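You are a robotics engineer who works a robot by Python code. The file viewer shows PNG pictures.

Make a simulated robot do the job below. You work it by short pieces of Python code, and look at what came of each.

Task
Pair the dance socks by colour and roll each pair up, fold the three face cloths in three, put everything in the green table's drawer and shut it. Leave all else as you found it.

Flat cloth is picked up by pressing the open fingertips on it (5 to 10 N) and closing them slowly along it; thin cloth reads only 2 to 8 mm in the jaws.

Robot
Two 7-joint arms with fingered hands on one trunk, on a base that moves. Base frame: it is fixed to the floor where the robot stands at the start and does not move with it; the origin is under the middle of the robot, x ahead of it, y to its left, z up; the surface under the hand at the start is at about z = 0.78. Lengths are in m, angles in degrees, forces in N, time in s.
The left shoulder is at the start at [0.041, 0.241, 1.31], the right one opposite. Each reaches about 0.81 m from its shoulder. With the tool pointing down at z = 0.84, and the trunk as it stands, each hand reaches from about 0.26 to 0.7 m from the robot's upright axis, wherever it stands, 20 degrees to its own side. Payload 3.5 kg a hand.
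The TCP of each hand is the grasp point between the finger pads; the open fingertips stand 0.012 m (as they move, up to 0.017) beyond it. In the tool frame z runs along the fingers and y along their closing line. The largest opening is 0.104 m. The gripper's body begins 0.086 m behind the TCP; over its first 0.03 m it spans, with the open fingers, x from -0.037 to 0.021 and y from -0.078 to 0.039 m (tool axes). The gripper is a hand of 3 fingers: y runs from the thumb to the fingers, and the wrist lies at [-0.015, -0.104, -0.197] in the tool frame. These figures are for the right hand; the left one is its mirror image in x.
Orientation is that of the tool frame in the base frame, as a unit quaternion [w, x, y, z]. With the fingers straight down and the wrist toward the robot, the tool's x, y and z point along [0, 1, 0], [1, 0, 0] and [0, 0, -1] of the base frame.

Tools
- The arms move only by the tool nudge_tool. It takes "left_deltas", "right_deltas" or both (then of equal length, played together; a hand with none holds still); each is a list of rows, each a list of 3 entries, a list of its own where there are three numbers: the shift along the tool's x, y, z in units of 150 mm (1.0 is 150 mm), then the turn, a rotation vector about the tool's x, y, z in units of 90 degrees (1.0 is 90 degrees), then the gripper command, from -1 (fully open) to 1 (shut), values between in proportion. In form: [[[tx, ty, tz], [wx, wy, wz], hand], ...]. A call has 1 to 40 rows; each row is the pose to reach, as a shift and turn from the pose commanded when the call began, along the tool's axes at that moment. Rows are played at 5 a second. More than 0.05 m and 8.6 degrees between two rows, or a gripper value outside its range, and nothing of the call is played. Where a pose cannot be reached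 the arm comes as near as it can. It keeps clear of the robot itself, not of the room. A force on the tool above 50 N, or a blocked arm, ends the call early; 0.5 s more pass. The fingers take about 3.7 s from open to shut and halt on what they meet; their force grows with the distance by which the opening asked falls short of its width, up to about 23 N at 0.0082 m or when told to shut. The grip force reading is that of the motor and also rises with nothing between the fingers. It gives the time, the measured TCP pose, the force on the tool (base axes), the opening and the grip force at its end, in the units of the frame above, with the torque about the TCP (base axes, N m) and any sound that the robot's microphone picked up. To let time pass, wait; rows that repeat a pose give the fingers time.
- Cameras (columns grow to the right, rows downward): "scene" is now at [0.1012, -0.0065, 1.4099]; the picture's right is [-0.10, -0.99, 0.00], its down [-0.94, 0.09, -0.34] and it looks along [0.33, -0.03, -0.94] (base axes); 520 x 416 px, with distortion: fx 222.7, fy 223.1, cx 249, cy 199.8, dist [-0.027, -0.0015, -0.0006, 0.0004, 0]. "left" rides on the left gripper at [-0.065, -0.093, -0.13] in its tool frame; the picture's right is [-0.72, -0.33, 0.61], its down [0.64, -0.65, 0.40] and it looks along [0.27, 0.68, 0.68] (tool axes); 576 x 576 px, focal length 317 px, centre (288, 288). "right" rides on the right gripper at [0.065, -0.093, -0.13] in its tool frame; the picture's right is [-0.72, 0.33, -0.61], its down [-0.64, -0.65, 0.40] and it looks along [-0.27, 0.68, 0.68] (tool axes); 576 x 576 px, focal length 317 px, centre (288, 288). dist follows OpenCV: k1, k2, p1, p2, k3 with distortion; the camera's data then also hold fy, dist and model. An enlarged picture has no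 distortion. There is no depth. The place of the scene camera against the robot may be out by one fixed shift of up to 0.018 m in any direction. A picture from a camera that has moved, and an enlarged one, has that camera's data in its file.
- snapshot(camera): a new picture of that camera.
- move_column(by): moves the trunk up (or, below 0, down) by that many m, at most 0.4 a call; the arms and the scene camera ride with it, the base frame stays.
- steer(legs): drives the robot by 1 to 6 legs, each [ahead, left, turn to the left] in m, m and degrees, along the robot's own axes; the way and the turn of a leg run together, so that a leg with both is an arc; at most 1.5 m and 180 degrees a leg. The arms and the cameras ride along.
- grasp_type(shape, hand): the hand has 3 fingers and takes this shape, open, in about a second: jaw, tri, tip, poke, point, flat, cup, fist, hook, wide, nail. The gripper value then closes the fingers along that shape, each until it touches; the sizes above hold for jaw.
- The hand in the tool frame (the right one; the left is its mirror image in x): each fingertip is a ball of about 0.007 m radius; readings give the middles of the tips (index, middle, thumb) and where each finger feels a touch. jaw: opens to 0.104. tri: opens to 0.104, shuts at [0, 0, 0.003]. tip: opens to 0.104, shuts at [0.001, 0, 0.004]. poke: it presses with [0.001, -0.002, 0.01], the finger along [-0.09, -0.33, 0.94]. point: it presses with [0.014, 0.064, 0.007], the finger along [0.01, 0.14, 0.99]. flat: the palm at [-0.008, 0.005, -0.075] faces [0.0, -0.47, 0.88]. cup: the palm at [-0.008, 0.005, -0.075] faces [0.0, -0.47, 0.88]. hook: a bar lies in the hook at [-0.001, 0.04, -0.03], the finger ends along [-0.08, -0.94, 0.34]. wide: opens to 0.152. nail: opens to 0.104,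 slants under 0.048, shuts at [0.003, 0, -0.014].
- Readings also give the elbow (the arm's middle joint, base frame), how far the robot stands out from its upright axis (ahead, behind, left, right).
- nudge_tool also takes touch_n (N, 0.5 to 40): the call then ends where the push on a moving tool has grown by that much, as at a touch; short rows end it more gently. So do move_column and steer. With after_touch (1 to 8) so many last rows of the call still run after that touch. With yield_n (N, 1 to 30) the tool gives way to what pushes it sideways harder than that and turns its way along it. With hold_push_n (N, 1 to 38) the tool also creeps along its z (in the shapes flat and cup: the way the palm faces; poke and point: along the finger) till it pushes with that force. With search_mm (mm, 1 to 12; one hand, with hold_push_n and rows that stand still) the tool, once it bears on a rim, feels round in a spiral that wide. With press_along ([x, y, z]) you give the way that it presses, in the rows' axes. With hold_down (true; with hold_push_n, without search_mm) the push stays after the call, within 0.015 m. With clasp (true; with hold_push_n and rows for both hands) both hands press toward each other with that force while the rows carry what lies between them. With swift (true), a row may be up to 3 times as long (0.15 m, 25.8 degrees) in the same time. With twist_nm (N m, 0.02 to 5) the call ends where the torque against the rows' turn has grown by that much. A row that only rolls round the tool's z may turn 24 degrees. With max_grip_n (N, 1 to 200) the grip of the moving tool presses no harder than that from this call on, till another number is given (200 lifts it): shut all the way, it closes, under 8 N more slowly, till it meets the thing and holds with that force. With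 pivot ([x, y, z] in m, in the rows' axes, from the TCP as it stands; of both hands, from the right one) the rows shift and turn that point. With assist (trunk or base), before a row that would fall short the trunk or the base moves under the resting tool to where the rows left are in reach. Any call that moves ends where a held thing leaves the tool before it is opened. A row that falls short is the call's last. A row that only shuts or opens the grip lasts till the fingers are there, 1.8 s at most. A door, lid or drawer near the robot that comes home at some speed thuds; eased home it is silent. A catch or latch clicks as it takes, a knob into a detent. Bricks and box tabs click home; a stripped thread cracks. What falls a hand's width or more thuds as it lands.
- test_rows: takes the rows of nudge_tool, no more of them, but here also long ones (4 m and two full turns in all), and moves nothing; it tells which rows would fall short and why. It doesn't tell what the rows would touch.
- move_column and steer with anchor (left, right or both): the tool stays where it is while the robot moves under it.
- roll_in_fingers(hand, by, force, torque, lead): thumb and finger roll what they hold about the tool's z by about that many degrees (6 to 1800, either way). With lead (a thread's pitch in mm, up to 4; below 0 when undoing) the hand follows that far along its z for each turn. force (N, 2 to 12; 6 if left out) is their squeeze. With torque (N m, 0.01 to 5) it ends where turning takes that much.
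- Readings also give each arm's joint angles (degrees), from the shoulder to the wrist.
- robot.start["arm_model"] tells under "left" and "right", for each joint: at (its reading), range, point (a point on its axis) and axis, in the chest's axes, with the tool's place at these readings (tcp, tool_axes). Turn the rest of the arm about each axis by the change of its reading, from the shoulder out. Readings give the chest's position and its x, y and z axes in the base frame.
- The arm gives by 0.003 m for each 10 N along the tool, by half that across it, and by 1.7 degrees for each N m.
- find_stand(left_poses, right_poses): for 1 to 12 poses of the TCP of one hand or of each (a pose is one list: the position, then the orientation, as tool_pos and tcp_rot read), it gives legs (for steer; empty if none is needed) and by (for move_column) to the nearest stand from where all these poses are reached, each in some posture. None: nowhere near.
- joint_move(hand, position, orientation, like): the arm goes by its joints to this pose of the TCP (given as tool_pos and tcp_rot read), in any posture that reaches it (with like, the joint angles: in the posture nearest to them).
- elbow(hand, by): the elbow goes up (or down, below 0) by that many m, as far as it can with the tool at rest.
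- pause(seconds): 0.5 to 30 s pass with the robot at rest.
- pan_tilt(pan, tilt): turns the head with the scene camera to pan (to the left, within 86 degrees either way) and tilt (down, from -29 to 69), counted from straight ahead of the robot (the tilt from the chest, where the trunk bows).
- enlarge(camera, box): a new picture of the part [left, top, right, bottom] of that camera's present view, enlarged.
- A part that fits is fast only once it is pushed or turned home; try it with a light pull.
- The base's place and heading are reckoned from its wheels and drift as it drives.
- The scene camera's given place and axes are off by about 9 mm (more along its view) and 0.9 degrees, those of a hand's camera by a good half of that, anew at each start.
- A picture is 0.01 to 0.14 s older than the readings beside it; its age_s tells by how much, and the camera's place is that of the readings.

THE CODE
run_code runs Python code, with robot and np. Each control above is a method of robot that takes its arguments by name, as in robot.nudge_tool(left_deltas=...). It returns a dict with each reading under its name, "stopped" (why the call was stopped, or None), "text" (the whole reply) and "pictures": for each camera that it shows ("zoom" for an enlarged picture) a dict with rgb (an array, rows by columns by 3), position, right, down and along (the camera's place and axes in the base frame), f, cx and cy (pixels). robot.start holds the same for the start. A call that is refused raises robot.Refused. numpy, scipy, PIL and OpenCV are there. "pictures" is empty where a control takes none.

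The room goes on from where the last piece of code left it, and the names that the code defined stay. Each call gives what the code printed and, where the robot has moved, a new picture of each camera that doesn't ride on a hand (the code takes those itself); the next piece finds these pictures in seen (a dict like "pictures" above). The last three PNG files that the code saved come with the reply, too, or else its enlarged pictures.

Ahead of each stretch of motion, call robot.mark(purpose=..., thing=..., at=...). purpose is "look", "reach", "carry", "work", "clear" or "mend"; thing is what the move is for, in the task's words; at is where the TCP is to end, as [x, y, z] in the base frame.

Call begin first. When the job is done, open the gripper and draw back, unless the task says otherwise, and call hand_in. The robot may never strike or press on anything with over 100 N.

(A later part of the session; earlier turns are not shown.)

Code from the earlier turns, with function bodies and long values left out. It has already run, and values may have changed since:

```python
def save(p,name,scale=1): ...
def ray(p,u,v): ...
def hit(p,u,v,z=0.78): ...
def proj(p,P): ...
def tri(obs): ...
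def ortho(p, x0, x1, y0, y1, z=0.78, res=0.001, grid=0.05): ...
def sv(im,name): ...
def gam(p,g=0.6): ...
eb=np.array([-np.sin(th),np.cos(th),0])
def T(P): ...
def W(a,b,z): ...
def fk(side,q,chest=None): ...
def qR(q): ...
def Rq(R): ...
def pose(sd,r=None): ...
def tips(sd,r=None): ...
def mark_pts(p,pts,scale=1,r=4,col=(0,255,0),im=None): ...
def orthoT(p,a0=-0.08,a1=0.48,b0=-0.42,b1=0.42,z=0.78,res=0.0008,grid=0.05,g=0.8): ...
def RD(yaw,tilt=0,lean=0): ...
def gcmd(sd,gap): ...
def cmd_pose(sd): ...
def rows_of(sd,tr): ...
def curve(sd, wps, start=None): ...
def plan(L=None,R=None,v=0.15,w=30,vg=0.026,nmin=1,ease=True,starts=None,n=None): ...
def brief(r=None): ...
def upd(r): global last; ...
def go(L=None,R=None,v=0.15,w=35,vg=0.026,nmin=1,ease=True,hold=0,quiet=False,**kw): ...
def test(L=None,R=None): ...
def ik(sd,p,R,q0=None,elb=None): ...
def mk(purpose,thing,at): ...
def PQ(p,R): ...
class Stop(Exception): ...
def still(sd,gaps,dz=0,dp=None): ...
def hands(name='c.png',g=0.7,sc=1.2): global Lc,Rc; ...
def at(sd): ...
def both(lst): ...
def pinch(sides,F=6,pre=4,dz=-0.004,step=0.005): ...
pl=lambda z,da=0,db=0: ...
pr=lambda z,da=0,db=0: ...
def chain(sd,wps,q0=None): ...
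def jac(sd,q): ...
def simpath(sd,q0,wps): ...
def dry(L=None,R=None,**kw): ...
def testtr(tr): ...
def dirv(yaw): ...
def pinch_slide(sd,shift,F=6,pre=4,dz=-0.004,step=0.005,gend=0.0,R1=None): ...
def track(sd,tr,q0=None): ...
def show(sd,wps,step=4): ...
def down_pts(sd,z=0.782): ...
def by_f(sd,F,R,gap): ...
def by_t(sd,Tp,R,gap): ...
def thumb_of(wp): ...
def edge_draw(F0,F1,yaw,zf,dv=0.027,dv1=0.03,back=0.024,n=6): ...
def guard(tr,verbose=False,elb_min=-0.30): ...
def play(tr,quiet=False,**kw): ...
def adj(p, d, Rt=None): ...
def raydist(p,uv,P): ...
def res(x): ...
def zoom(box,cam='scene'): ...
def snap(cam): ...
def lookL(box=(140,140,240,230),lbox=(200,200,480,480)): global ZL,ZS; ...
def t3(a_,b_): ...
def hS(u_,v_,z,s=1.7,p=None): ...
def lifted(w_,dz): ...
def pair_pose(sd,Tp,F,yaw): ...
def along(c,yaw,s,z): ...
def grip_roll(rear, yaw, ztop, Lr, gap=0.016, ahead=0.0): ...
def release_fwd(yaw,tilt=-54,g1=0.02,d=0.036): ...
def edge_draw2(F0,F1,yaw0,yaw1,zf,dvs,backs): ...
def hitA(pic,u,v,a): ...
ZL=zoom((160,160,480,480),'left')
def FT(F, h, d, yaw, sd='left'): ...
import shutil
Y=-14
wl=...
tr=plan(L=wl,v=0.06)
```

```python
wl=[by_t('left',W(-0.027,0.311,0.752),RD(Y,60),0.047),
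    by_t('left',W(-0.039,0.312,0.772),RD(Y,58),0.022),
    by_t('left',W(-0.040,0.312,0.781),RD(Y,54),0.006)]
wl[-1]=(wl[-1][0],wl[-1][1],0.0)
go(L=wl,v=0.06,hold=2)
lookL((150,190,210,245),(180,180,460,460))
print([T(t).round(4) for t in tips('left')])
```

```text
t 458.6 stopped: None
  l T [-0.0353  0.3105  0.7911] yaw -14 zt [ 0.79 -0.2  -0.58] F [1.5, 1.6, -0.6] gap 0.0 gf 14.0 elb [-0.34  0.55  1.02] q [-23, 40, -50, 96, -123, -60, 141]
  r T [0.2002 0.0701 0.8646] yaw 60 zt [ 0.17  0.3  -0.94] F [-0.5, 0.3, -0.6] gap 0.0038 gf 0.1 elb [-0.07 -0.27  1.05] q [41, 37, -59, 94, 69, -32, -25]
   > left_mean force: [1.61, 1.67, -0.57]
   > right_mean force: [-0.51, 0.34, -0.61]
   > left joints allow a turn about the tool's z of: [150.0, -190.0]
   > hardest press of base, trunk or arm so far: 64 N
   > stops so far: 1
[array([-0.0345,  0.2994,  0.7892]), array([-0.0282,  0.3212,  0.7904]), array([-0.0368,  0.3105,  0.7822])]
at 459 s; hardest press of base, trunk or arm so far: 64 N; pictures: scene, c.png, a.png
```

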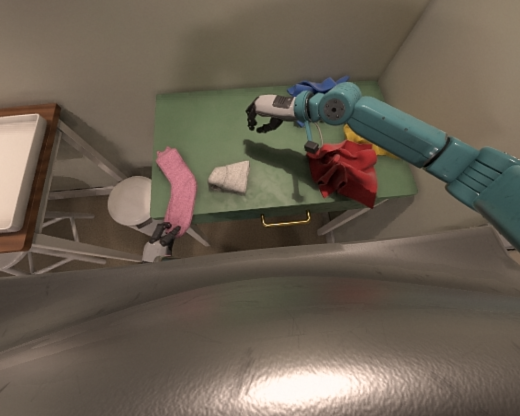

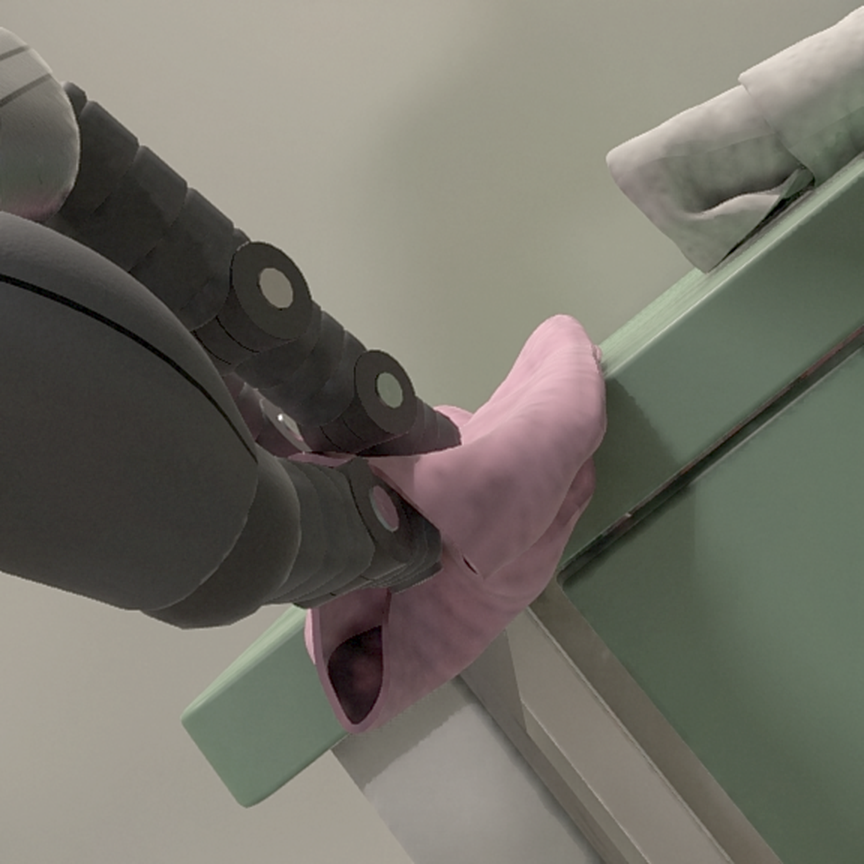

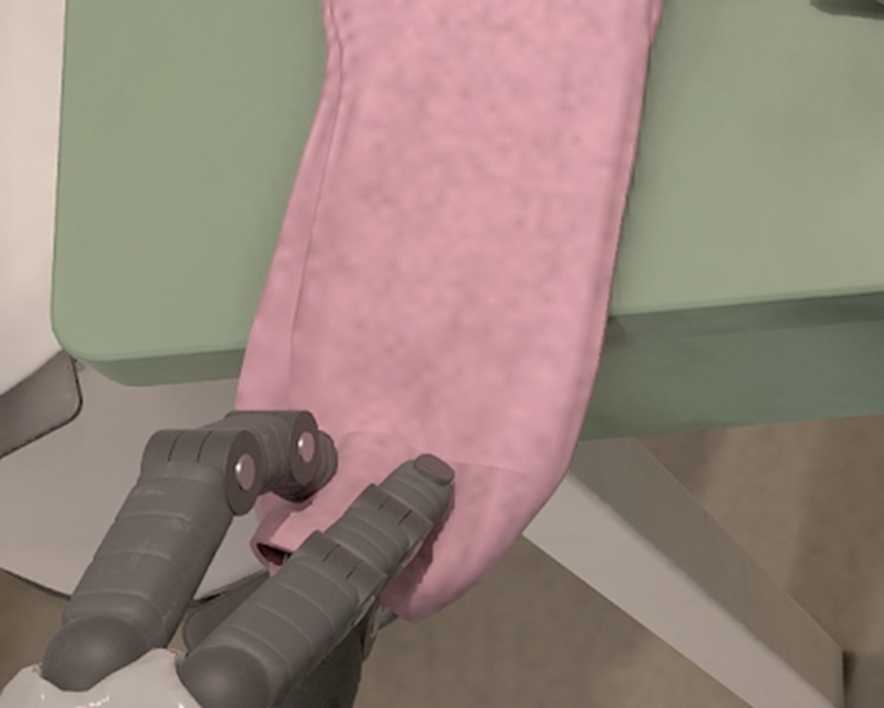

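```python
Y=-12;E=T(pose('left')[0])[:2]
wl=[(along(E,Y,0.003,0.806),RD(-14,24),0.0),(along(E,Y,0.017,0.816),RD(-13,-8),0.0),(along(E,Y,0.041,0.816),RD(Y,-32),0.0)]
wl2=[by_t('left',along(E,Y,0.040,0.813),RD(Y,-18),0.014),
    by_t('left',along(E,Y,0.048,0.804),RD(Y,0),0.032),
    by_t('left',along(E,Y,0.053,0.7965),RD(Y,18),0.046)]
testtr(plan(L=wl+wl2,v=0.08,w=38))
mk('work','pink socks, roll up',wl2[-1][0])
go(L=wl,v=0.08,w=38,quiet=True)
lookL((140,165,220,240),(180,180,460,460));shutil.copy('c.png','b.png')
go(L=wl2,v=0.06,w=35)
lookL((140,165,220,240),(180,180,460,460))
print([T(t).round(4) for t in tips('left')])
```

```text
every row is in reach
t 465.2 stopped: None
  l T [0.0448 0.2943 0.8086] yaw -12 zt [ 0.3  -0.06 -0.95] F [0.2, 0.4, 0.1] gap 0.0437 gf 0.1 elb [-0.29  0.55  1.01] q [-12, 40, -39, 126, -27, -47, 57]
  r T [0.2001 0.0702 0.8646] yaw 60 zt [ 0.17  0.3  -0.94] F [-0.3, 0.6, -0.6] gap 0.0038 gf 0.0 elb [-0.07 -0.27  1.05] q [41, 37, -59, 94, 70, -31, -25]
   > left joints allow a turn about the tool's z of: [90.0, -60.0]
   > hardest press of base, trunk or arm so far: 64 N
   > stops so far: 1
[array([0.0722, 0.2819, 0.8137]), array([0.0761, 0.2991, 0.8146]), array([0.0175, 0.3002, 0.7963])]
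at 465 s; hardest press of base, trunk or arm so far: 64 N; pictures: scene, b.png, c.png, a.png
```

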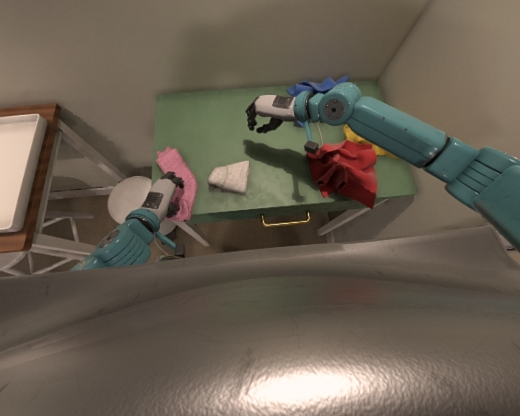

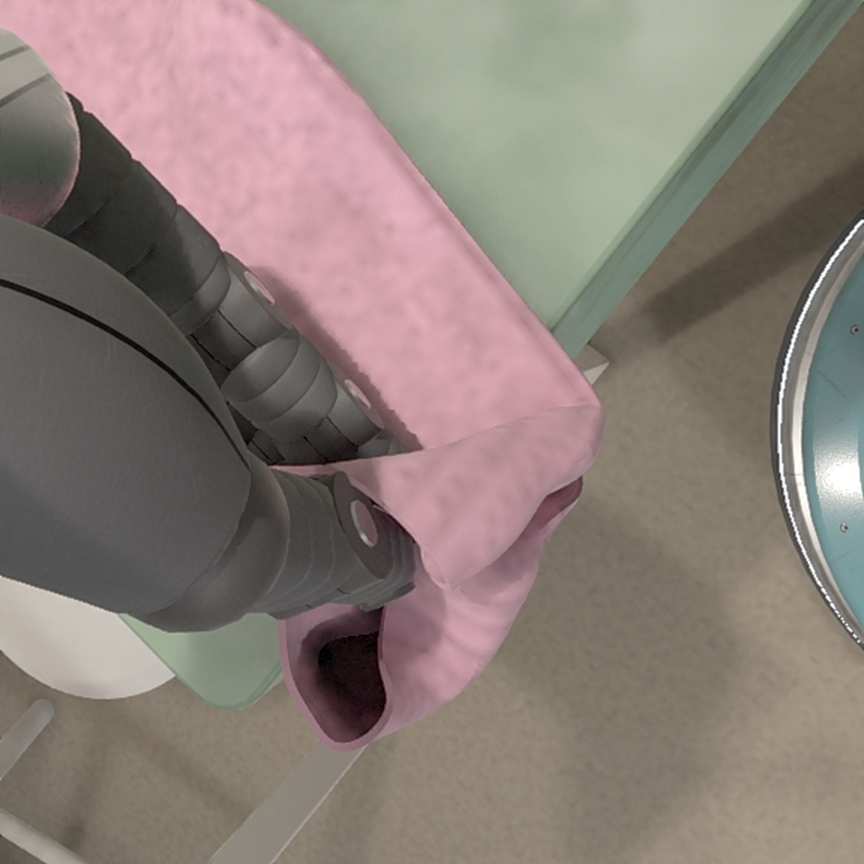

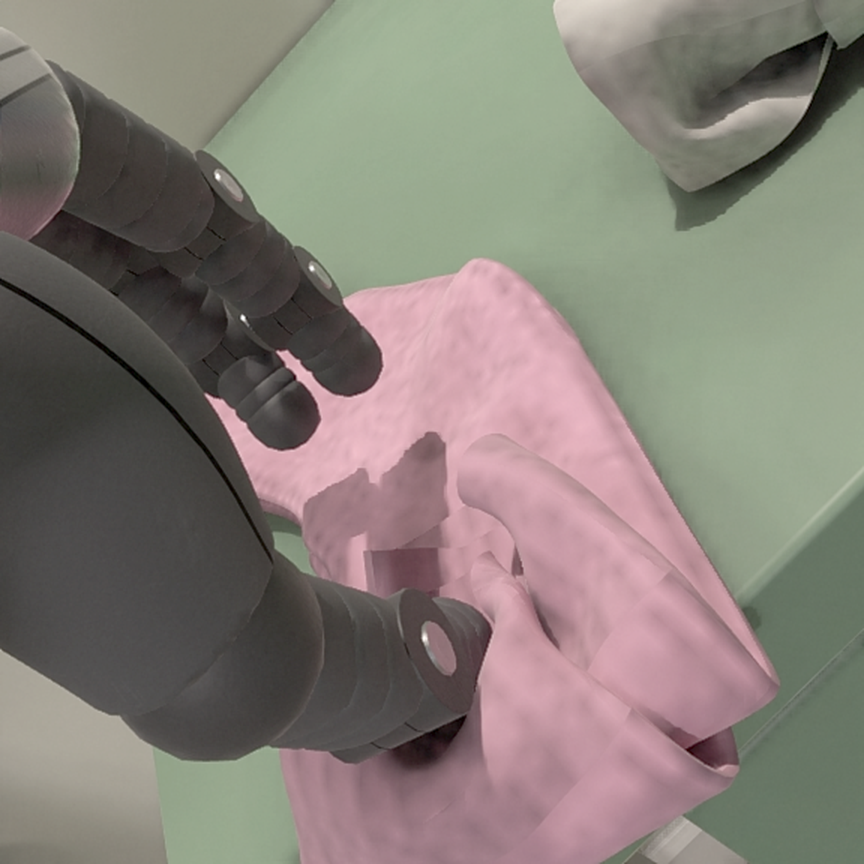

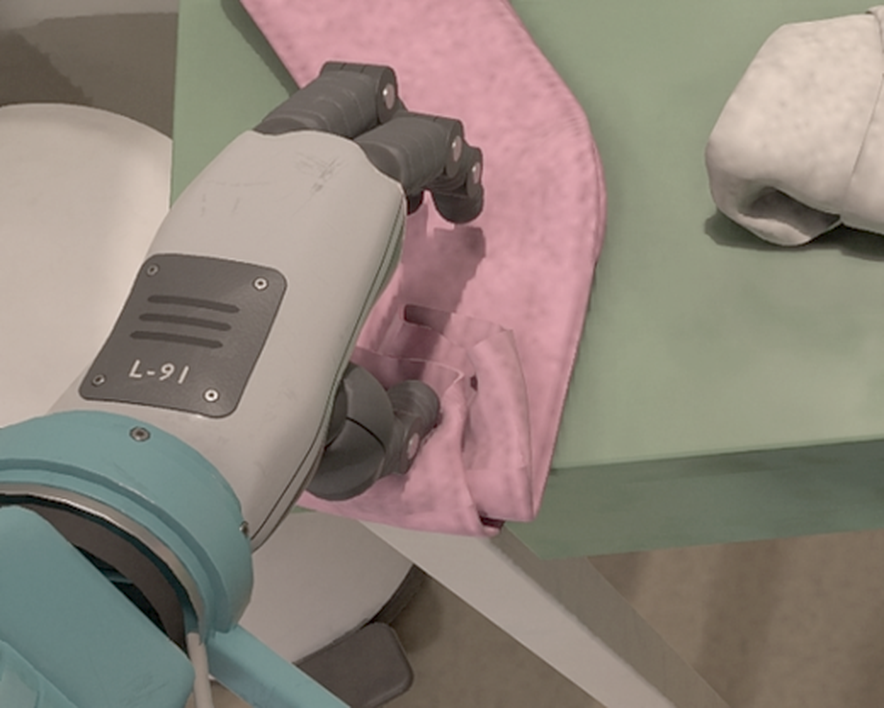

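```python
B=T(tips('left')[2])[:2]
wl=[by_t('left',along(B,Y,0.002,0.8015),RD(Y,18),0.040),
    by_t('left',along(B,Y,0.022,0.8015),RD(Y,18),0.030),
    by_t('left',along(B,Y,0.024,0.814),RD(Y,18),0.020)]
go(L=wl,v=0.04,w=35)
lookL((140,165,220,240),(180,180,460,460))
print([T(t).round(4) for t in tips('left')])
```

```text
t 466.9 stopped: None
  l T [0.0569 0.2919 0.8217] yaw -12 zt [ 0.31 -0.06 -0.95] F [0.3, 0.9, -0.3] gap 0.0227 gf 0.1 elb [-0.28  0.55  1.01] q [-10, 39, -39, 127, -24, -49, 55]
  r T [0.2003 0.0701 0.8646] yaw 60 zt [ 0.17  0.3  -0.94] F [-0.1, 0.5, -0.6] gap 0.0038 gf 0.1 elb [-0.07 -0.27  1.05] q [41, 37, -59, 94, 70, -31, -25]
   > left joints allow a turn about the tool's z of: [300.0, -60.0]
   > hardest press of base, trunk or arm so far: 64 N
   > stops so far: 1
[array([0.072 , 0.282 , 0.8229]), array([0.078 , 0.2983, 0.8235]), array([0.0406, 0.2957, 0.8138])]
at 467 s; hardest press of base, trunk or arm so far: 64 N; pictures: scene, c.png, a.png
```

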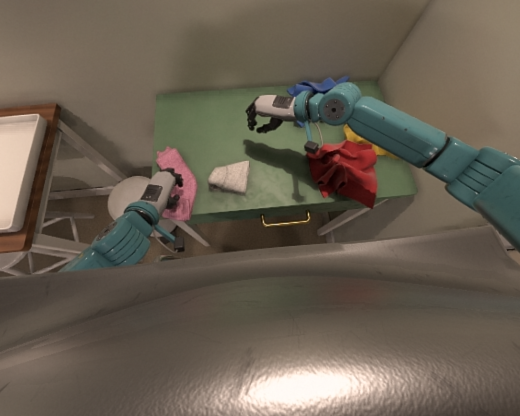

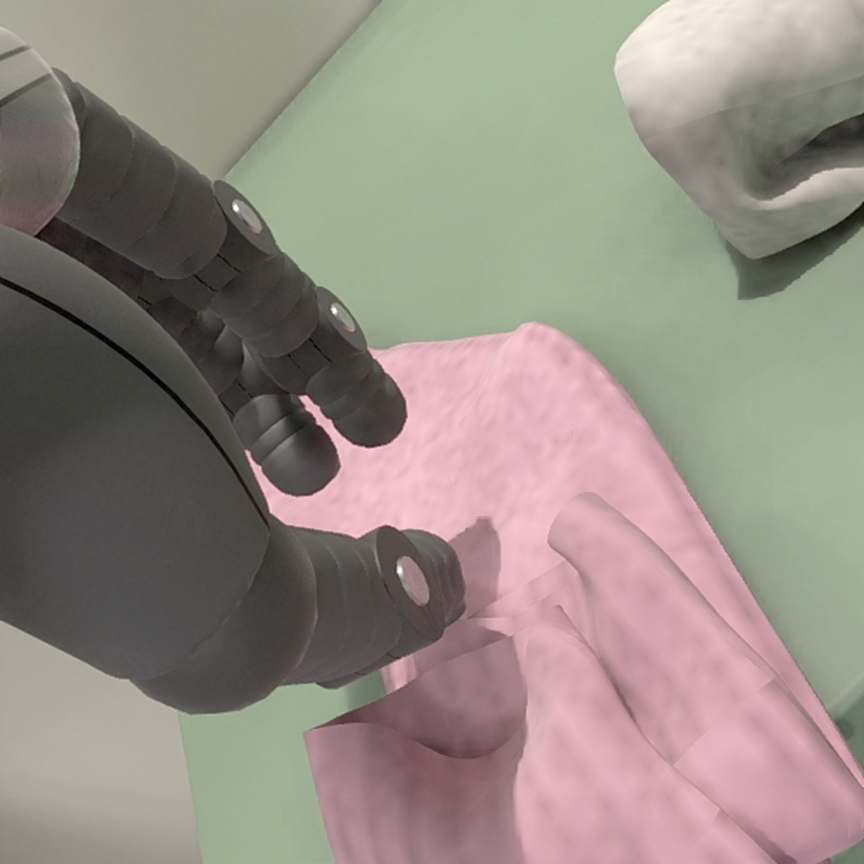

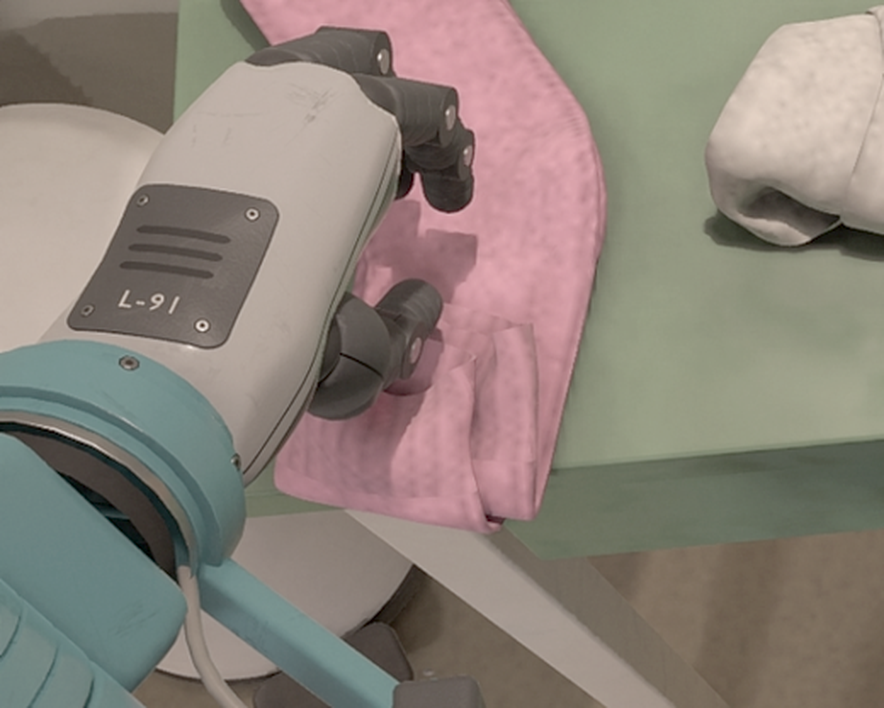

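```python
Y=-12
wl=[FT(W(0.072,0.291,0.840),0.042,0.006,Y),FT(W(0.022,0.300,0.832),0.056,0.002,Y),FT(W(0.017,0.301,0.812),0.056,0.016,Y)]
tr=plan(L=wl,v=0.08);testtr(tr)
mk('work','pink socks, roll up',W(-0.012,0.303,0.79))
play(tr,quiet=True)
go(L=[FT(W(0.017,0.301,0.787),0.054,0.022,Y)],v=0.02,w=12,touch_n=4,ease=False,quiet=True)
zf=T(tips('left')[:2].mean(0))[2]-0.0008;print(zf)
lookL((140,165,220,240),(180,180,460,460))
print([T(t).round(4) for t in tips('left')])
```

```text
every row is in reach
0.7931665751108176
[array([0.0155, 0.2914, 0.7937]), array([0.0188, 0.3085, 0.7942]), array([-0.0376,  0.3099,  0.7743])]
at 471 s; hardest press of base, trunk or arm so far: 64 N; pictures: scene, c.png, a.png
```

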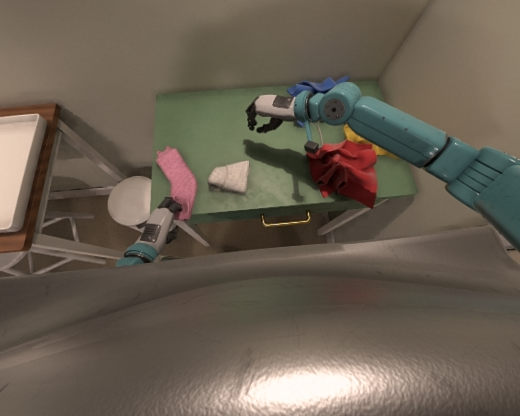

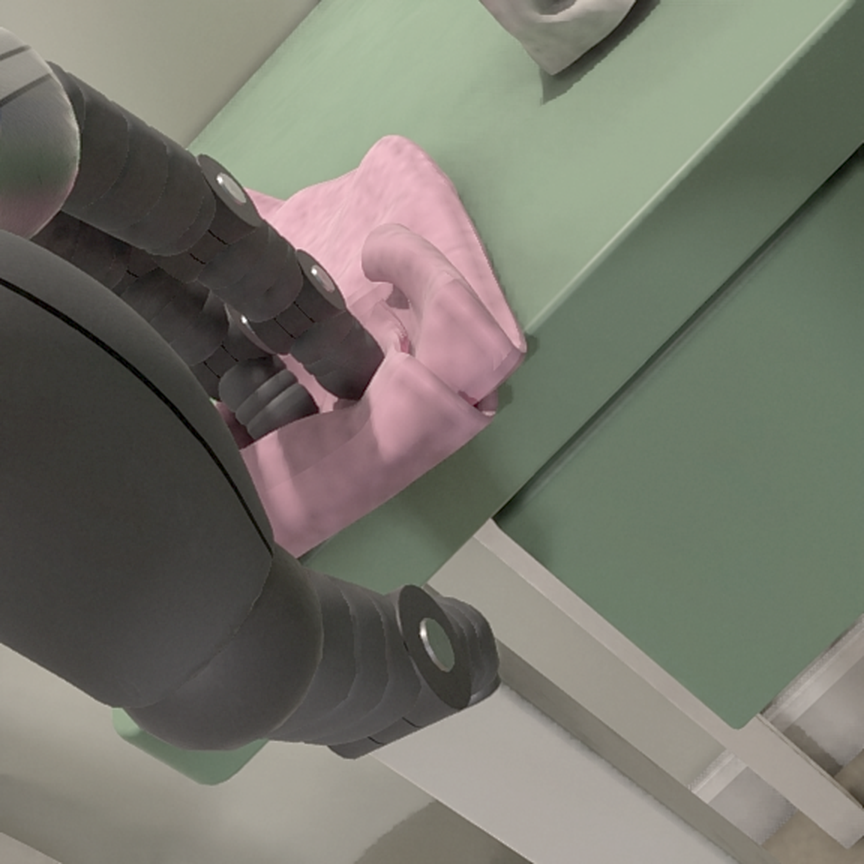

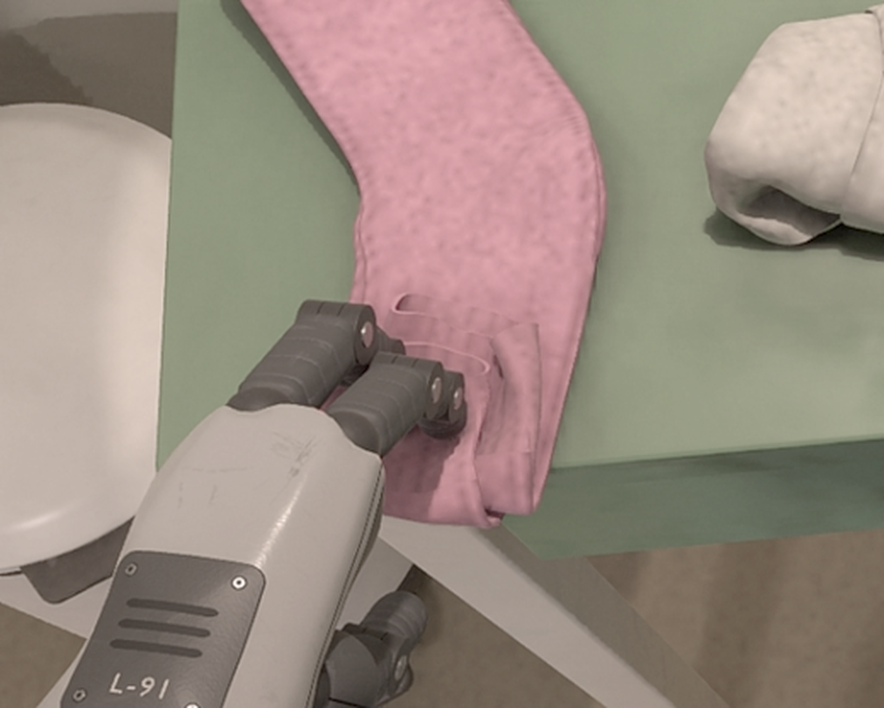

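```python
def sandwich(F,yaw,zf,gend,pre=None):
    a0,b0=F
    wl=list(pre or [])+[FT(W(0.010,b0,zf),0.029,0.034,yaw),by_f('left',W(0.002,b0,zf),RD(yaw,48),gend+0.007)]
    p,R,g=by_f('left',W(-0.002,b0,zf+0.001),RD(yaw,47),gend);wl.append((p,R,0.0))
    tr=plan(L=wl,v=0.06);tr['left']+=[tr['left'][-1]]*2
    return tr
tr=sandwich((0.017,0.300),Y,zf,0.009,[FT(W(0.016,0.301,zf),0.042,0.038,Y)]);testtr(tr)
play(tr)
lookL((140,150,230,240),(180,180,460,460))
print([T(t).round(4) for t in tips('left')])
```

```text
every row is in reach
t 474.5 stopped: None
  l T [-0.0135  0.3008  0.7904] yaw -12 zt [ 0.72 -0.15 -0.68] F [1.5, 1.7, 3.5] gap 0.0 gf 13.8 elb [-0.36  0.53  1.02] q [-28, 35, -40, 104, -117, -44, 132]
  r T [0.2    0.0701 0.8647] yaw 60 zt [ 0.17  0.3  -0.94] F [0.1, 0.7, -0.7] gap 0.0038 gf 0.0 elb [-0.07 -0.27  1.05] q [41, 37, -59, 94, 69, -32, -25]
   > left_mean force: [1.36, 1.8, 3.19]
   > right_mean force: [0.15, 0.72, -0.78]
   > left joints allow a turn about the tool's z of: [260.0, -90.0]
   > hardest press of base, trunk or arm so far: 64 N
   > stops so far: 1
[array([-0.0068,  0.2933,  0.792 ]), array([-0.0024,  0.3093,  0.7926]), array([-0.0175,  0.3028,  0.7801])]
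at 475 s; hardest press of base, trunk or arm so far: 64 N; pictures: scene, c.png, a.png
```

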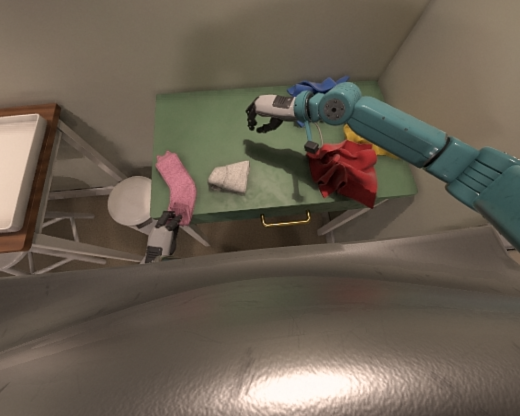

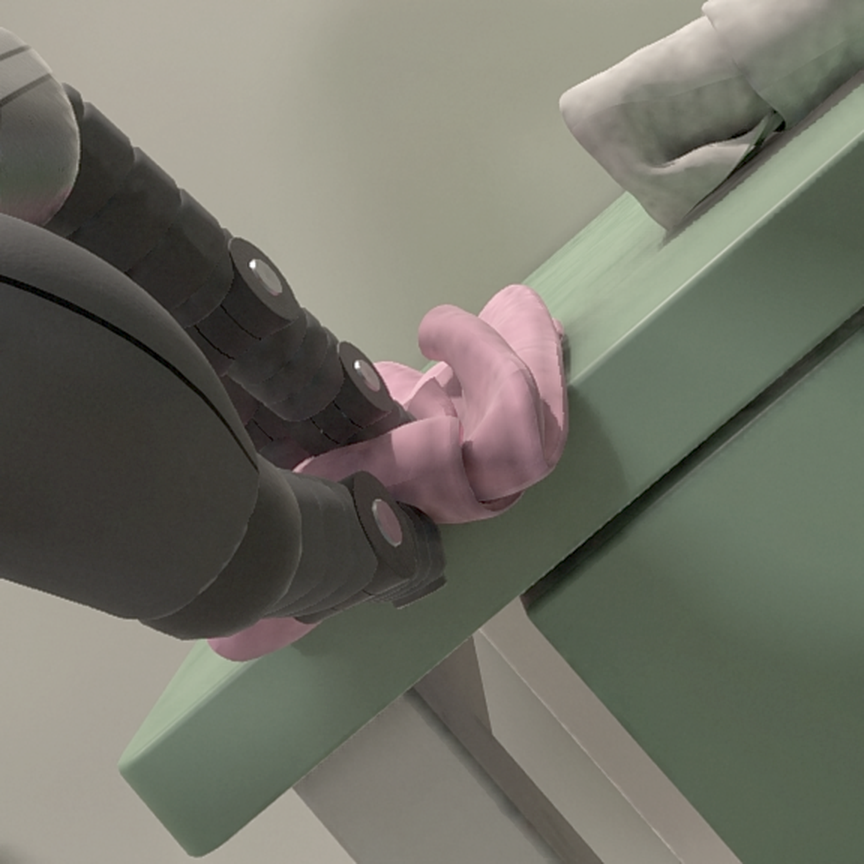

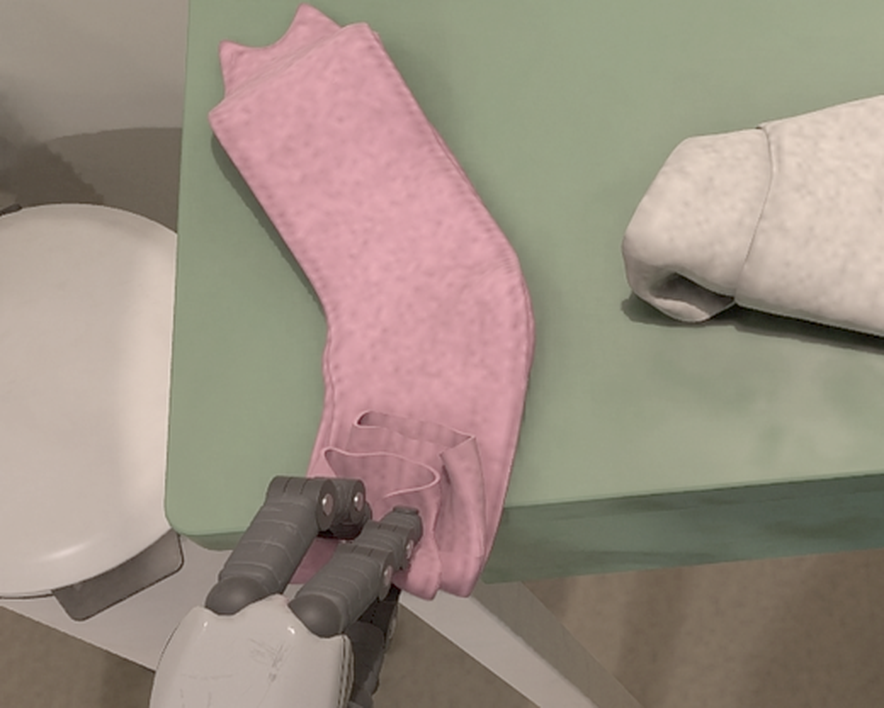

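```python
Y=-9;E=T(pose('left')[0])[:2]
wl=[(along(E,Y,0.004,0.808),RD(-12,20),0.0),(along(E,Y,0.021,0.823),RD(-11,-8),0.0),(along(E,Y,0.050,0.822),RD(-9,-34),0.0)]
wl2=[by_t('left',along(E,Y,0.047,0.821),RD(Y,-20),0.018),
    by_t('left',along(E,Y,0.056,0.813),RD(Y,-2),0.032),
    by_t('left',along(E,Y,0.062,0.802),RD(Y,20),0.040)]
testtr(plan(L=wl+wl2,v=0.08,w=38))
mk('work','pink socks, roll up',wl2[-1][0])
go(L=wl,v=0.08,w=38,quiet=True)
lookL((140,150,230,240),(180,180,460,460));shutil.copy('c.png','b.png')
go(L=wl2,v=0.06,w=35)
lookL((140,150,230,240),(180,180,460,460))
print([T(t).round(4) for t in tips('left')])
```

```text
every row is in reach
t 480.8 stopped: None
  l T [0.0729 0.2868 0.8141] yaw -9 zt [ 0.33 -0.06 -0.94] F [0.1, 1.0, 2.1] gap 0.0397 gf 0.1 elb [-0.29  0.52  0.99] q [-10, 33, -37, 123, -27, -47, 54]
  r T [0.2002 0.0701 0.8646] yaw 60 zt [ 0.17  0.3  -0.94] F [-0.2, 0.8, -0.8] gap 0.0038 gf 0.0 elb [-0.07 -0.27  1.05] q [41, 37, -59, 94, 69, -31, -25]
   > left joints allow a turn about the tool's z of: [90.0, -50.0]
   > hardest press of base, trunk or arm so far: 64 N
   > stops so far: 1
[array([0.0976, 0.276 , 0.8195]), array([0.1018, 0.2935, 0.8191]), array([0.0481, 0.2903, 0.8018])]
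at 481 s; hardest press of base, trunk or arm so far: 64 N; pictures: scene, b.png, c.png, a.png
```

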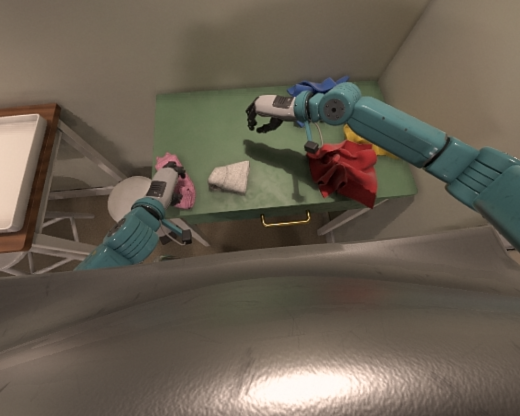

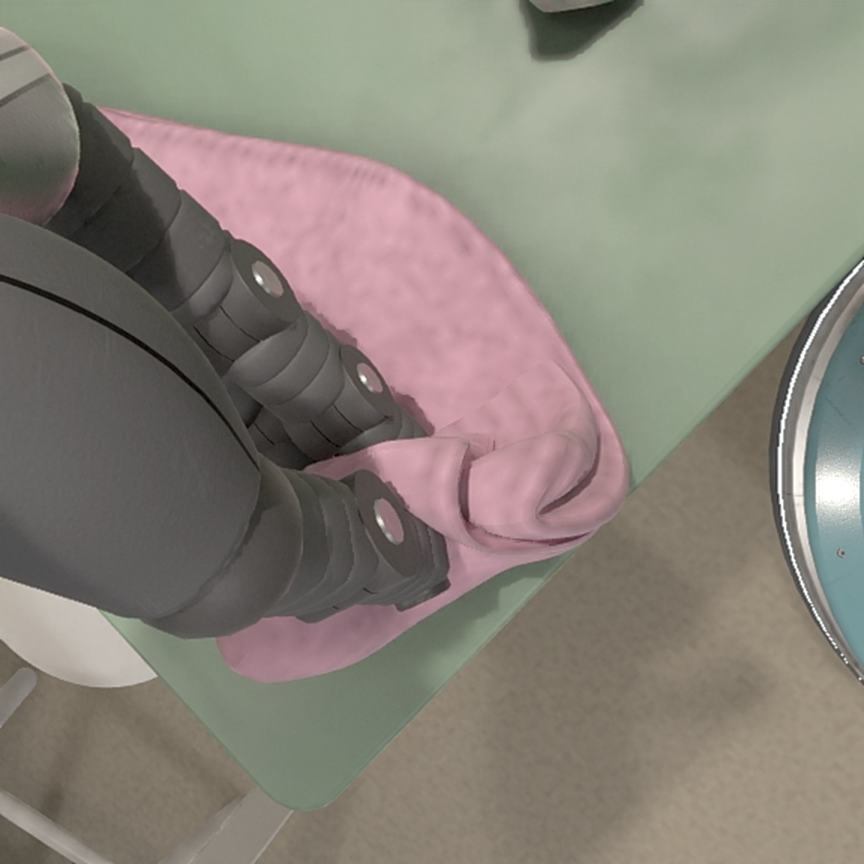

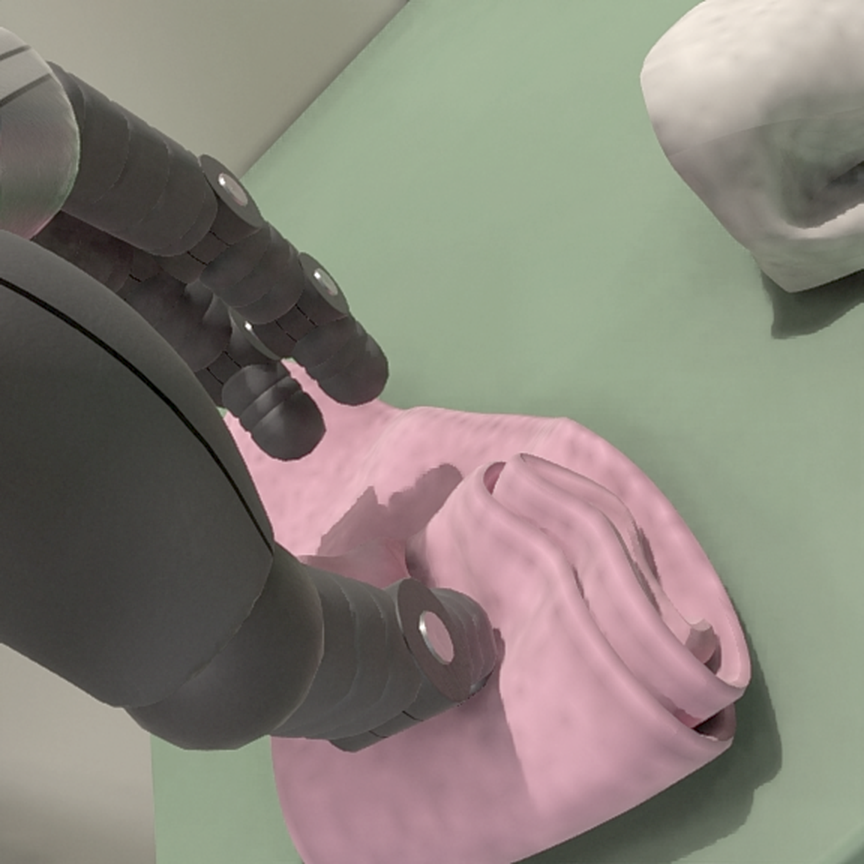

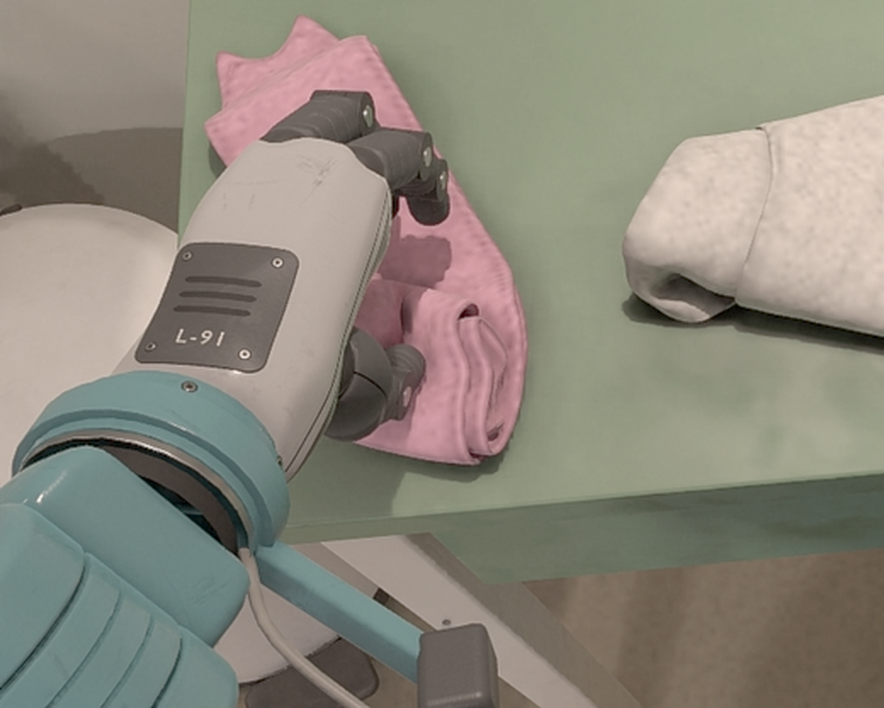

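```python
B=T(tips('left')[2])[:2]
wl=[by_t('left',along(B,Y,0.0,0.808)+eb*0.002,RD(-10,28),0.022),
    by_t('left',along(B,Y,-0.004,0.817)+eb*0.004,RD(-11,22),0.006),
    by_f('left',along(B,Y,0.002,0.816)+eb*0.005,RD(-12,0),0.006),
    by_f('left',along(B,Y,0.001,0.808)+eb*0.005,RD(-12,-8),0.008)]
mk('work','pink socks, roll up',wl[-1][0])
go(L=wl,v=0.05,quiet=True)
go(L=[by_f('left',along(B,Y,0.001,0.790)+eb*0.005,RD(-12,-10),0.008)],v=0.02,w=10,touch_n=4.5,ease=False)
lookL((140,150,230,240),(180,180,460,460))
print([T(t).round(4) for t in tips('left')])
```

```text
t 485.2 stopped: stopped in row 5 (left hand): the force on the tool changed by as much as was asked; the commanded pose now lies on the row's line, as far along as the tool got
  l T [0.0388 0.2952 0.8053] yaw -12 zt [-0.15  0.03 -0.99] F [0.4, 0.9, 4.7] gap 0.0078 gf 0.2 elb [-0.21  0.53  1.  ] q [6, 36, -40, 126, 10, -78, 39]
  r T [0.2001 0.0701 0.8646] yaw 60 zt [ 0.17  0.3  -0.94] F [-0.2, 0.7, -0.6] gap 0.0038 gf 0.0 elb [-0.07 -0.27  1.05] q [41, 37, -59, 95, 69, -32, -25]
   > left joints allow a turn about the tool's z of: [230.0, -70.0]
   > hardest press of base, trunk or arm so far: 64 N
   > stops so far: 1
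   > stopped in row 5 (left hand): the force on the tool changed by as much as was asked; the commanded pose now lies on the row's line, as far along as the tool got
[array([0.0477, 0.2877, 0.7998]), array([0.051 , 0.3036, 0.7987]), array([0.0272, 0.2979, 0.8038])]
at 485 s; hardest press of base, trunk or arm so far: 64 N; pictures: scene, c.png, a.png
```

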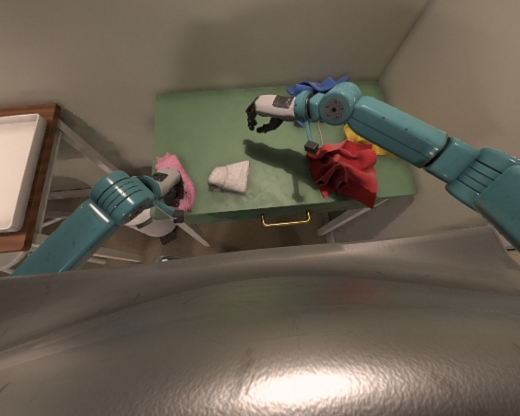

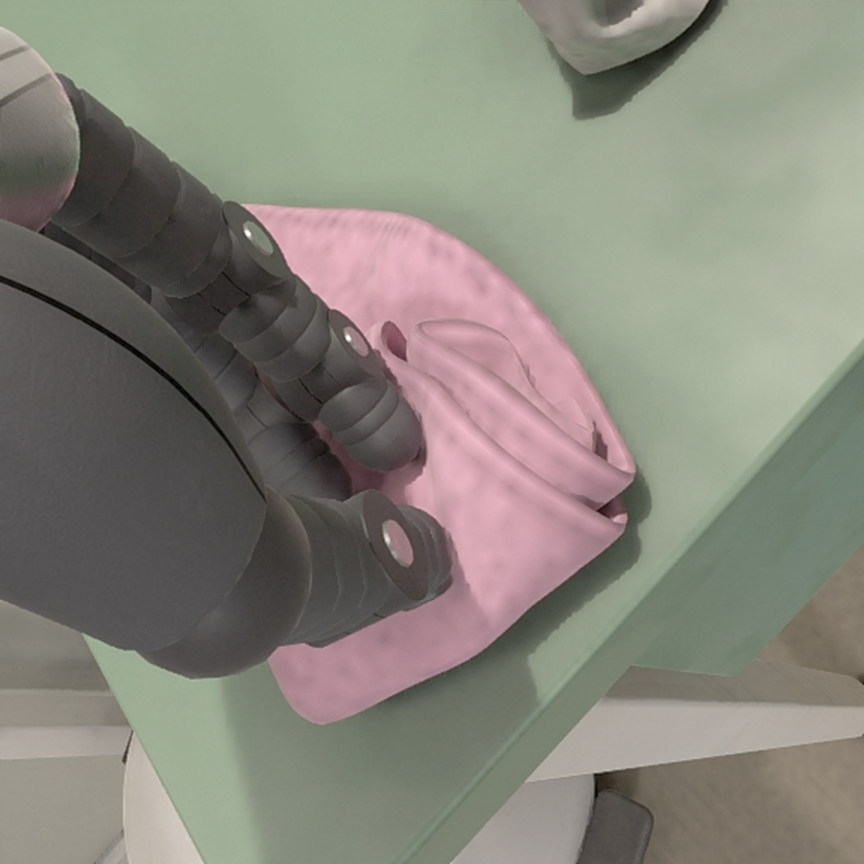

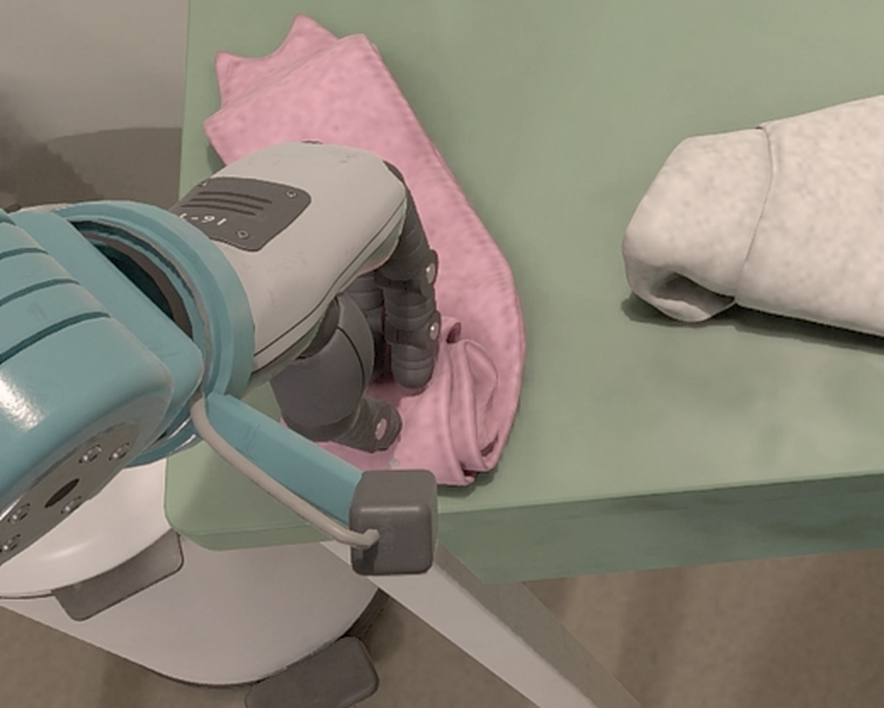

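```python
zf=0.7984
pre=[FT(W(0.047,0.295,zf),0.040,-0.014,-13),FT(W(0.040,0.292,zf),0.060,-0.008,-16),FT(W(0.032,0.288,zf),0.063,0.020,-18),FT(W(0.023,0.285,zf),0.047,0.041,-20)]
tr=sandwich((0.0,0.281),-20,zf,0.012,pre);testtr(tr)
mk('work','pink socks, roll up',tr['left'][-1][0])
play(tr)
lookL((140,150,230,240),(180,180,460,460))
print([T(t).round(4) for t in tips('left')])
sv(orthoT(zoom([135,140,250,240]),-0.06,0.2,0.18,0.40,0.785,0.0004),'b.png')
```

```text
every row is in reach
t 491.2 stopped: None
  l T [-0.0143  0.2826  0.7953] yaw -20 zt [ 0.68 -0.25 -0.69] F [1.3, 1.9, 4.3] gap 0.0 gf 14.0 elb [-0.44  0.37  1.02] q [-41, 0, -1, 106, -41, 30, 34]
  r T [0.2    0.07   0.8647] yaw 60 zt [ 0.17  0.3  -0.94] F [-0.2, 1.3, -0.3] gap 0.0038 gf 0.2 elb [-0.07 -0.27  1.05] q [41, 37, -59, 95, 69, -32, -25]
   > left_mean force: [1.49, 1.53, 4.61]
   > right_mean force: [-0.17, 1.14, -0.4]
   > left joints allow a turn about the tool's z of: [250.0, -20.0]
   > hardest press of base, trunk or arm so far: 64 N
   > stops so far: 1
[array([-0.0079,  0.2724,  0.7964]), array([-0.0013,  0.2895,  0.7981]), array([-0.018 ,  0.2839,  0.7839])]
at 491 s; hardest press of base, trunk or arm so far: 64 N; pictures: scene, c.png, a.png, b.png
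```

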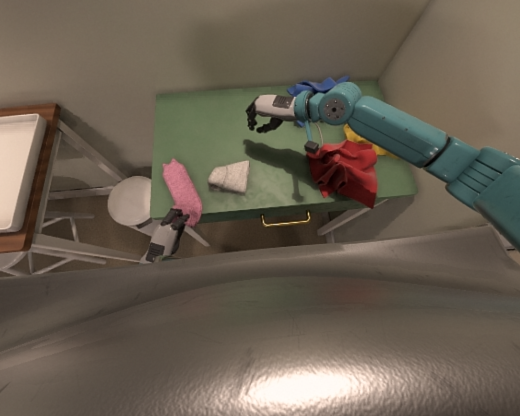

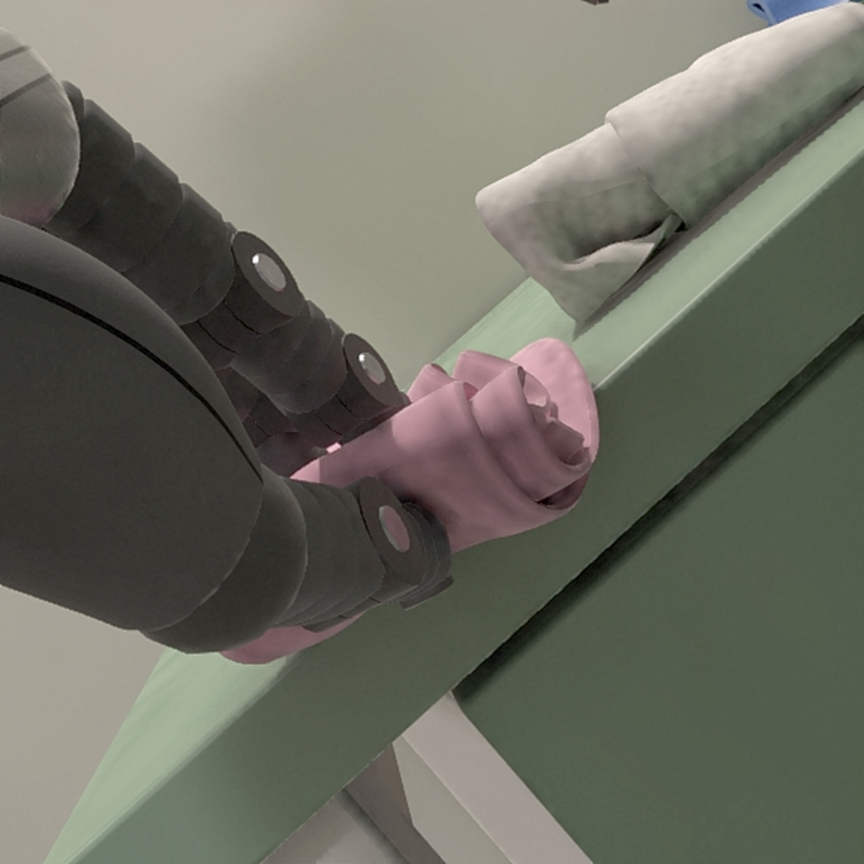

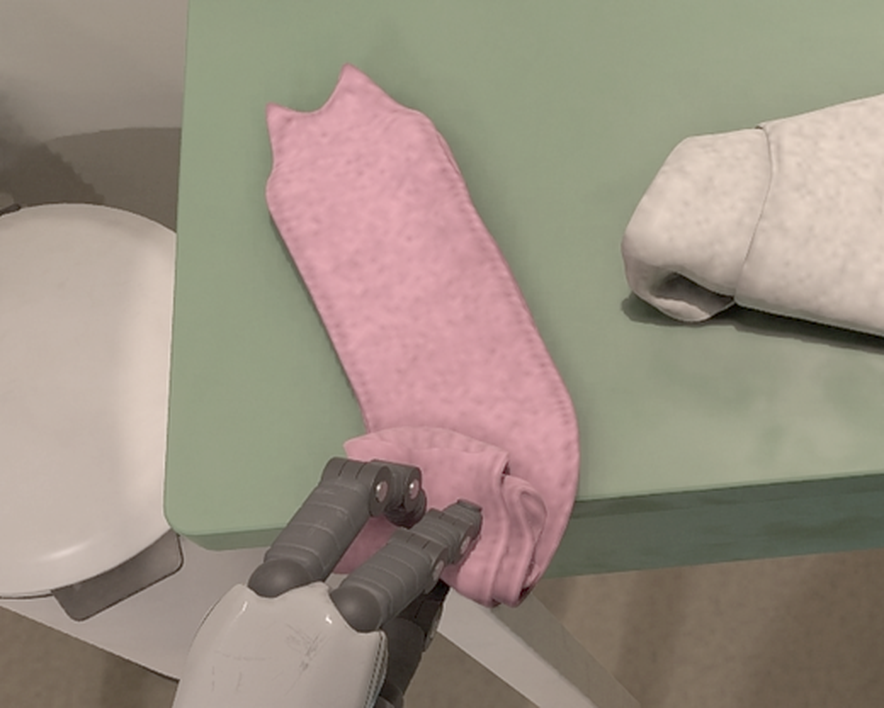

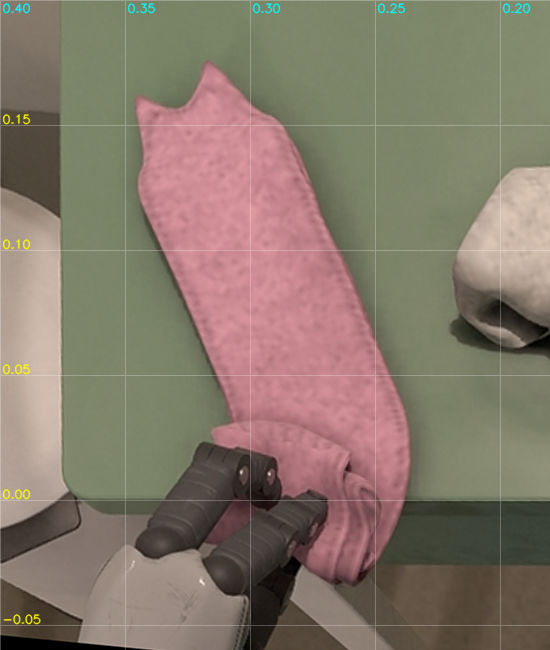

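```python
Y=2;E=T(pose('left')[0])[:2]
wl=[(along(E,Y,0.005,0.812),RD(-15,18),0.0),(along(E,Y,0.026,0.827),RD(-4,-10),0.0),(along(E,Y,0.059,0.825),RD(8,-34),0.0)]
wl2=[by_t('left',along(E,Y,0.053,0.825),RD(8,-20),0.021),
    by_t('left',along(E,Y,0.062,0.816)+eb*0.001,RD(8,-2),0.036),
    by_t('left',along(E,Y,0.069,0.806)+eb*0.002,RD(8,18),0.042)]
tr=dry(wl+wl2,None,v=0.08,w=38);testtr(tr)
```

```text
left n 22 elbow b 0.38..0.51 zmin 0.95 wrist amax 0.06 bmin 0.28 zmin 0.87 cam zmin 0.829 err 0.000 qmin [ -42    3  -33  110  -45 -112   31] qmax [ 12  30  -3 135  10  23  54]
every row is in reach
at 491 s; hardest press of base, trunk or arm so far: 64 N; pictures: scene
```

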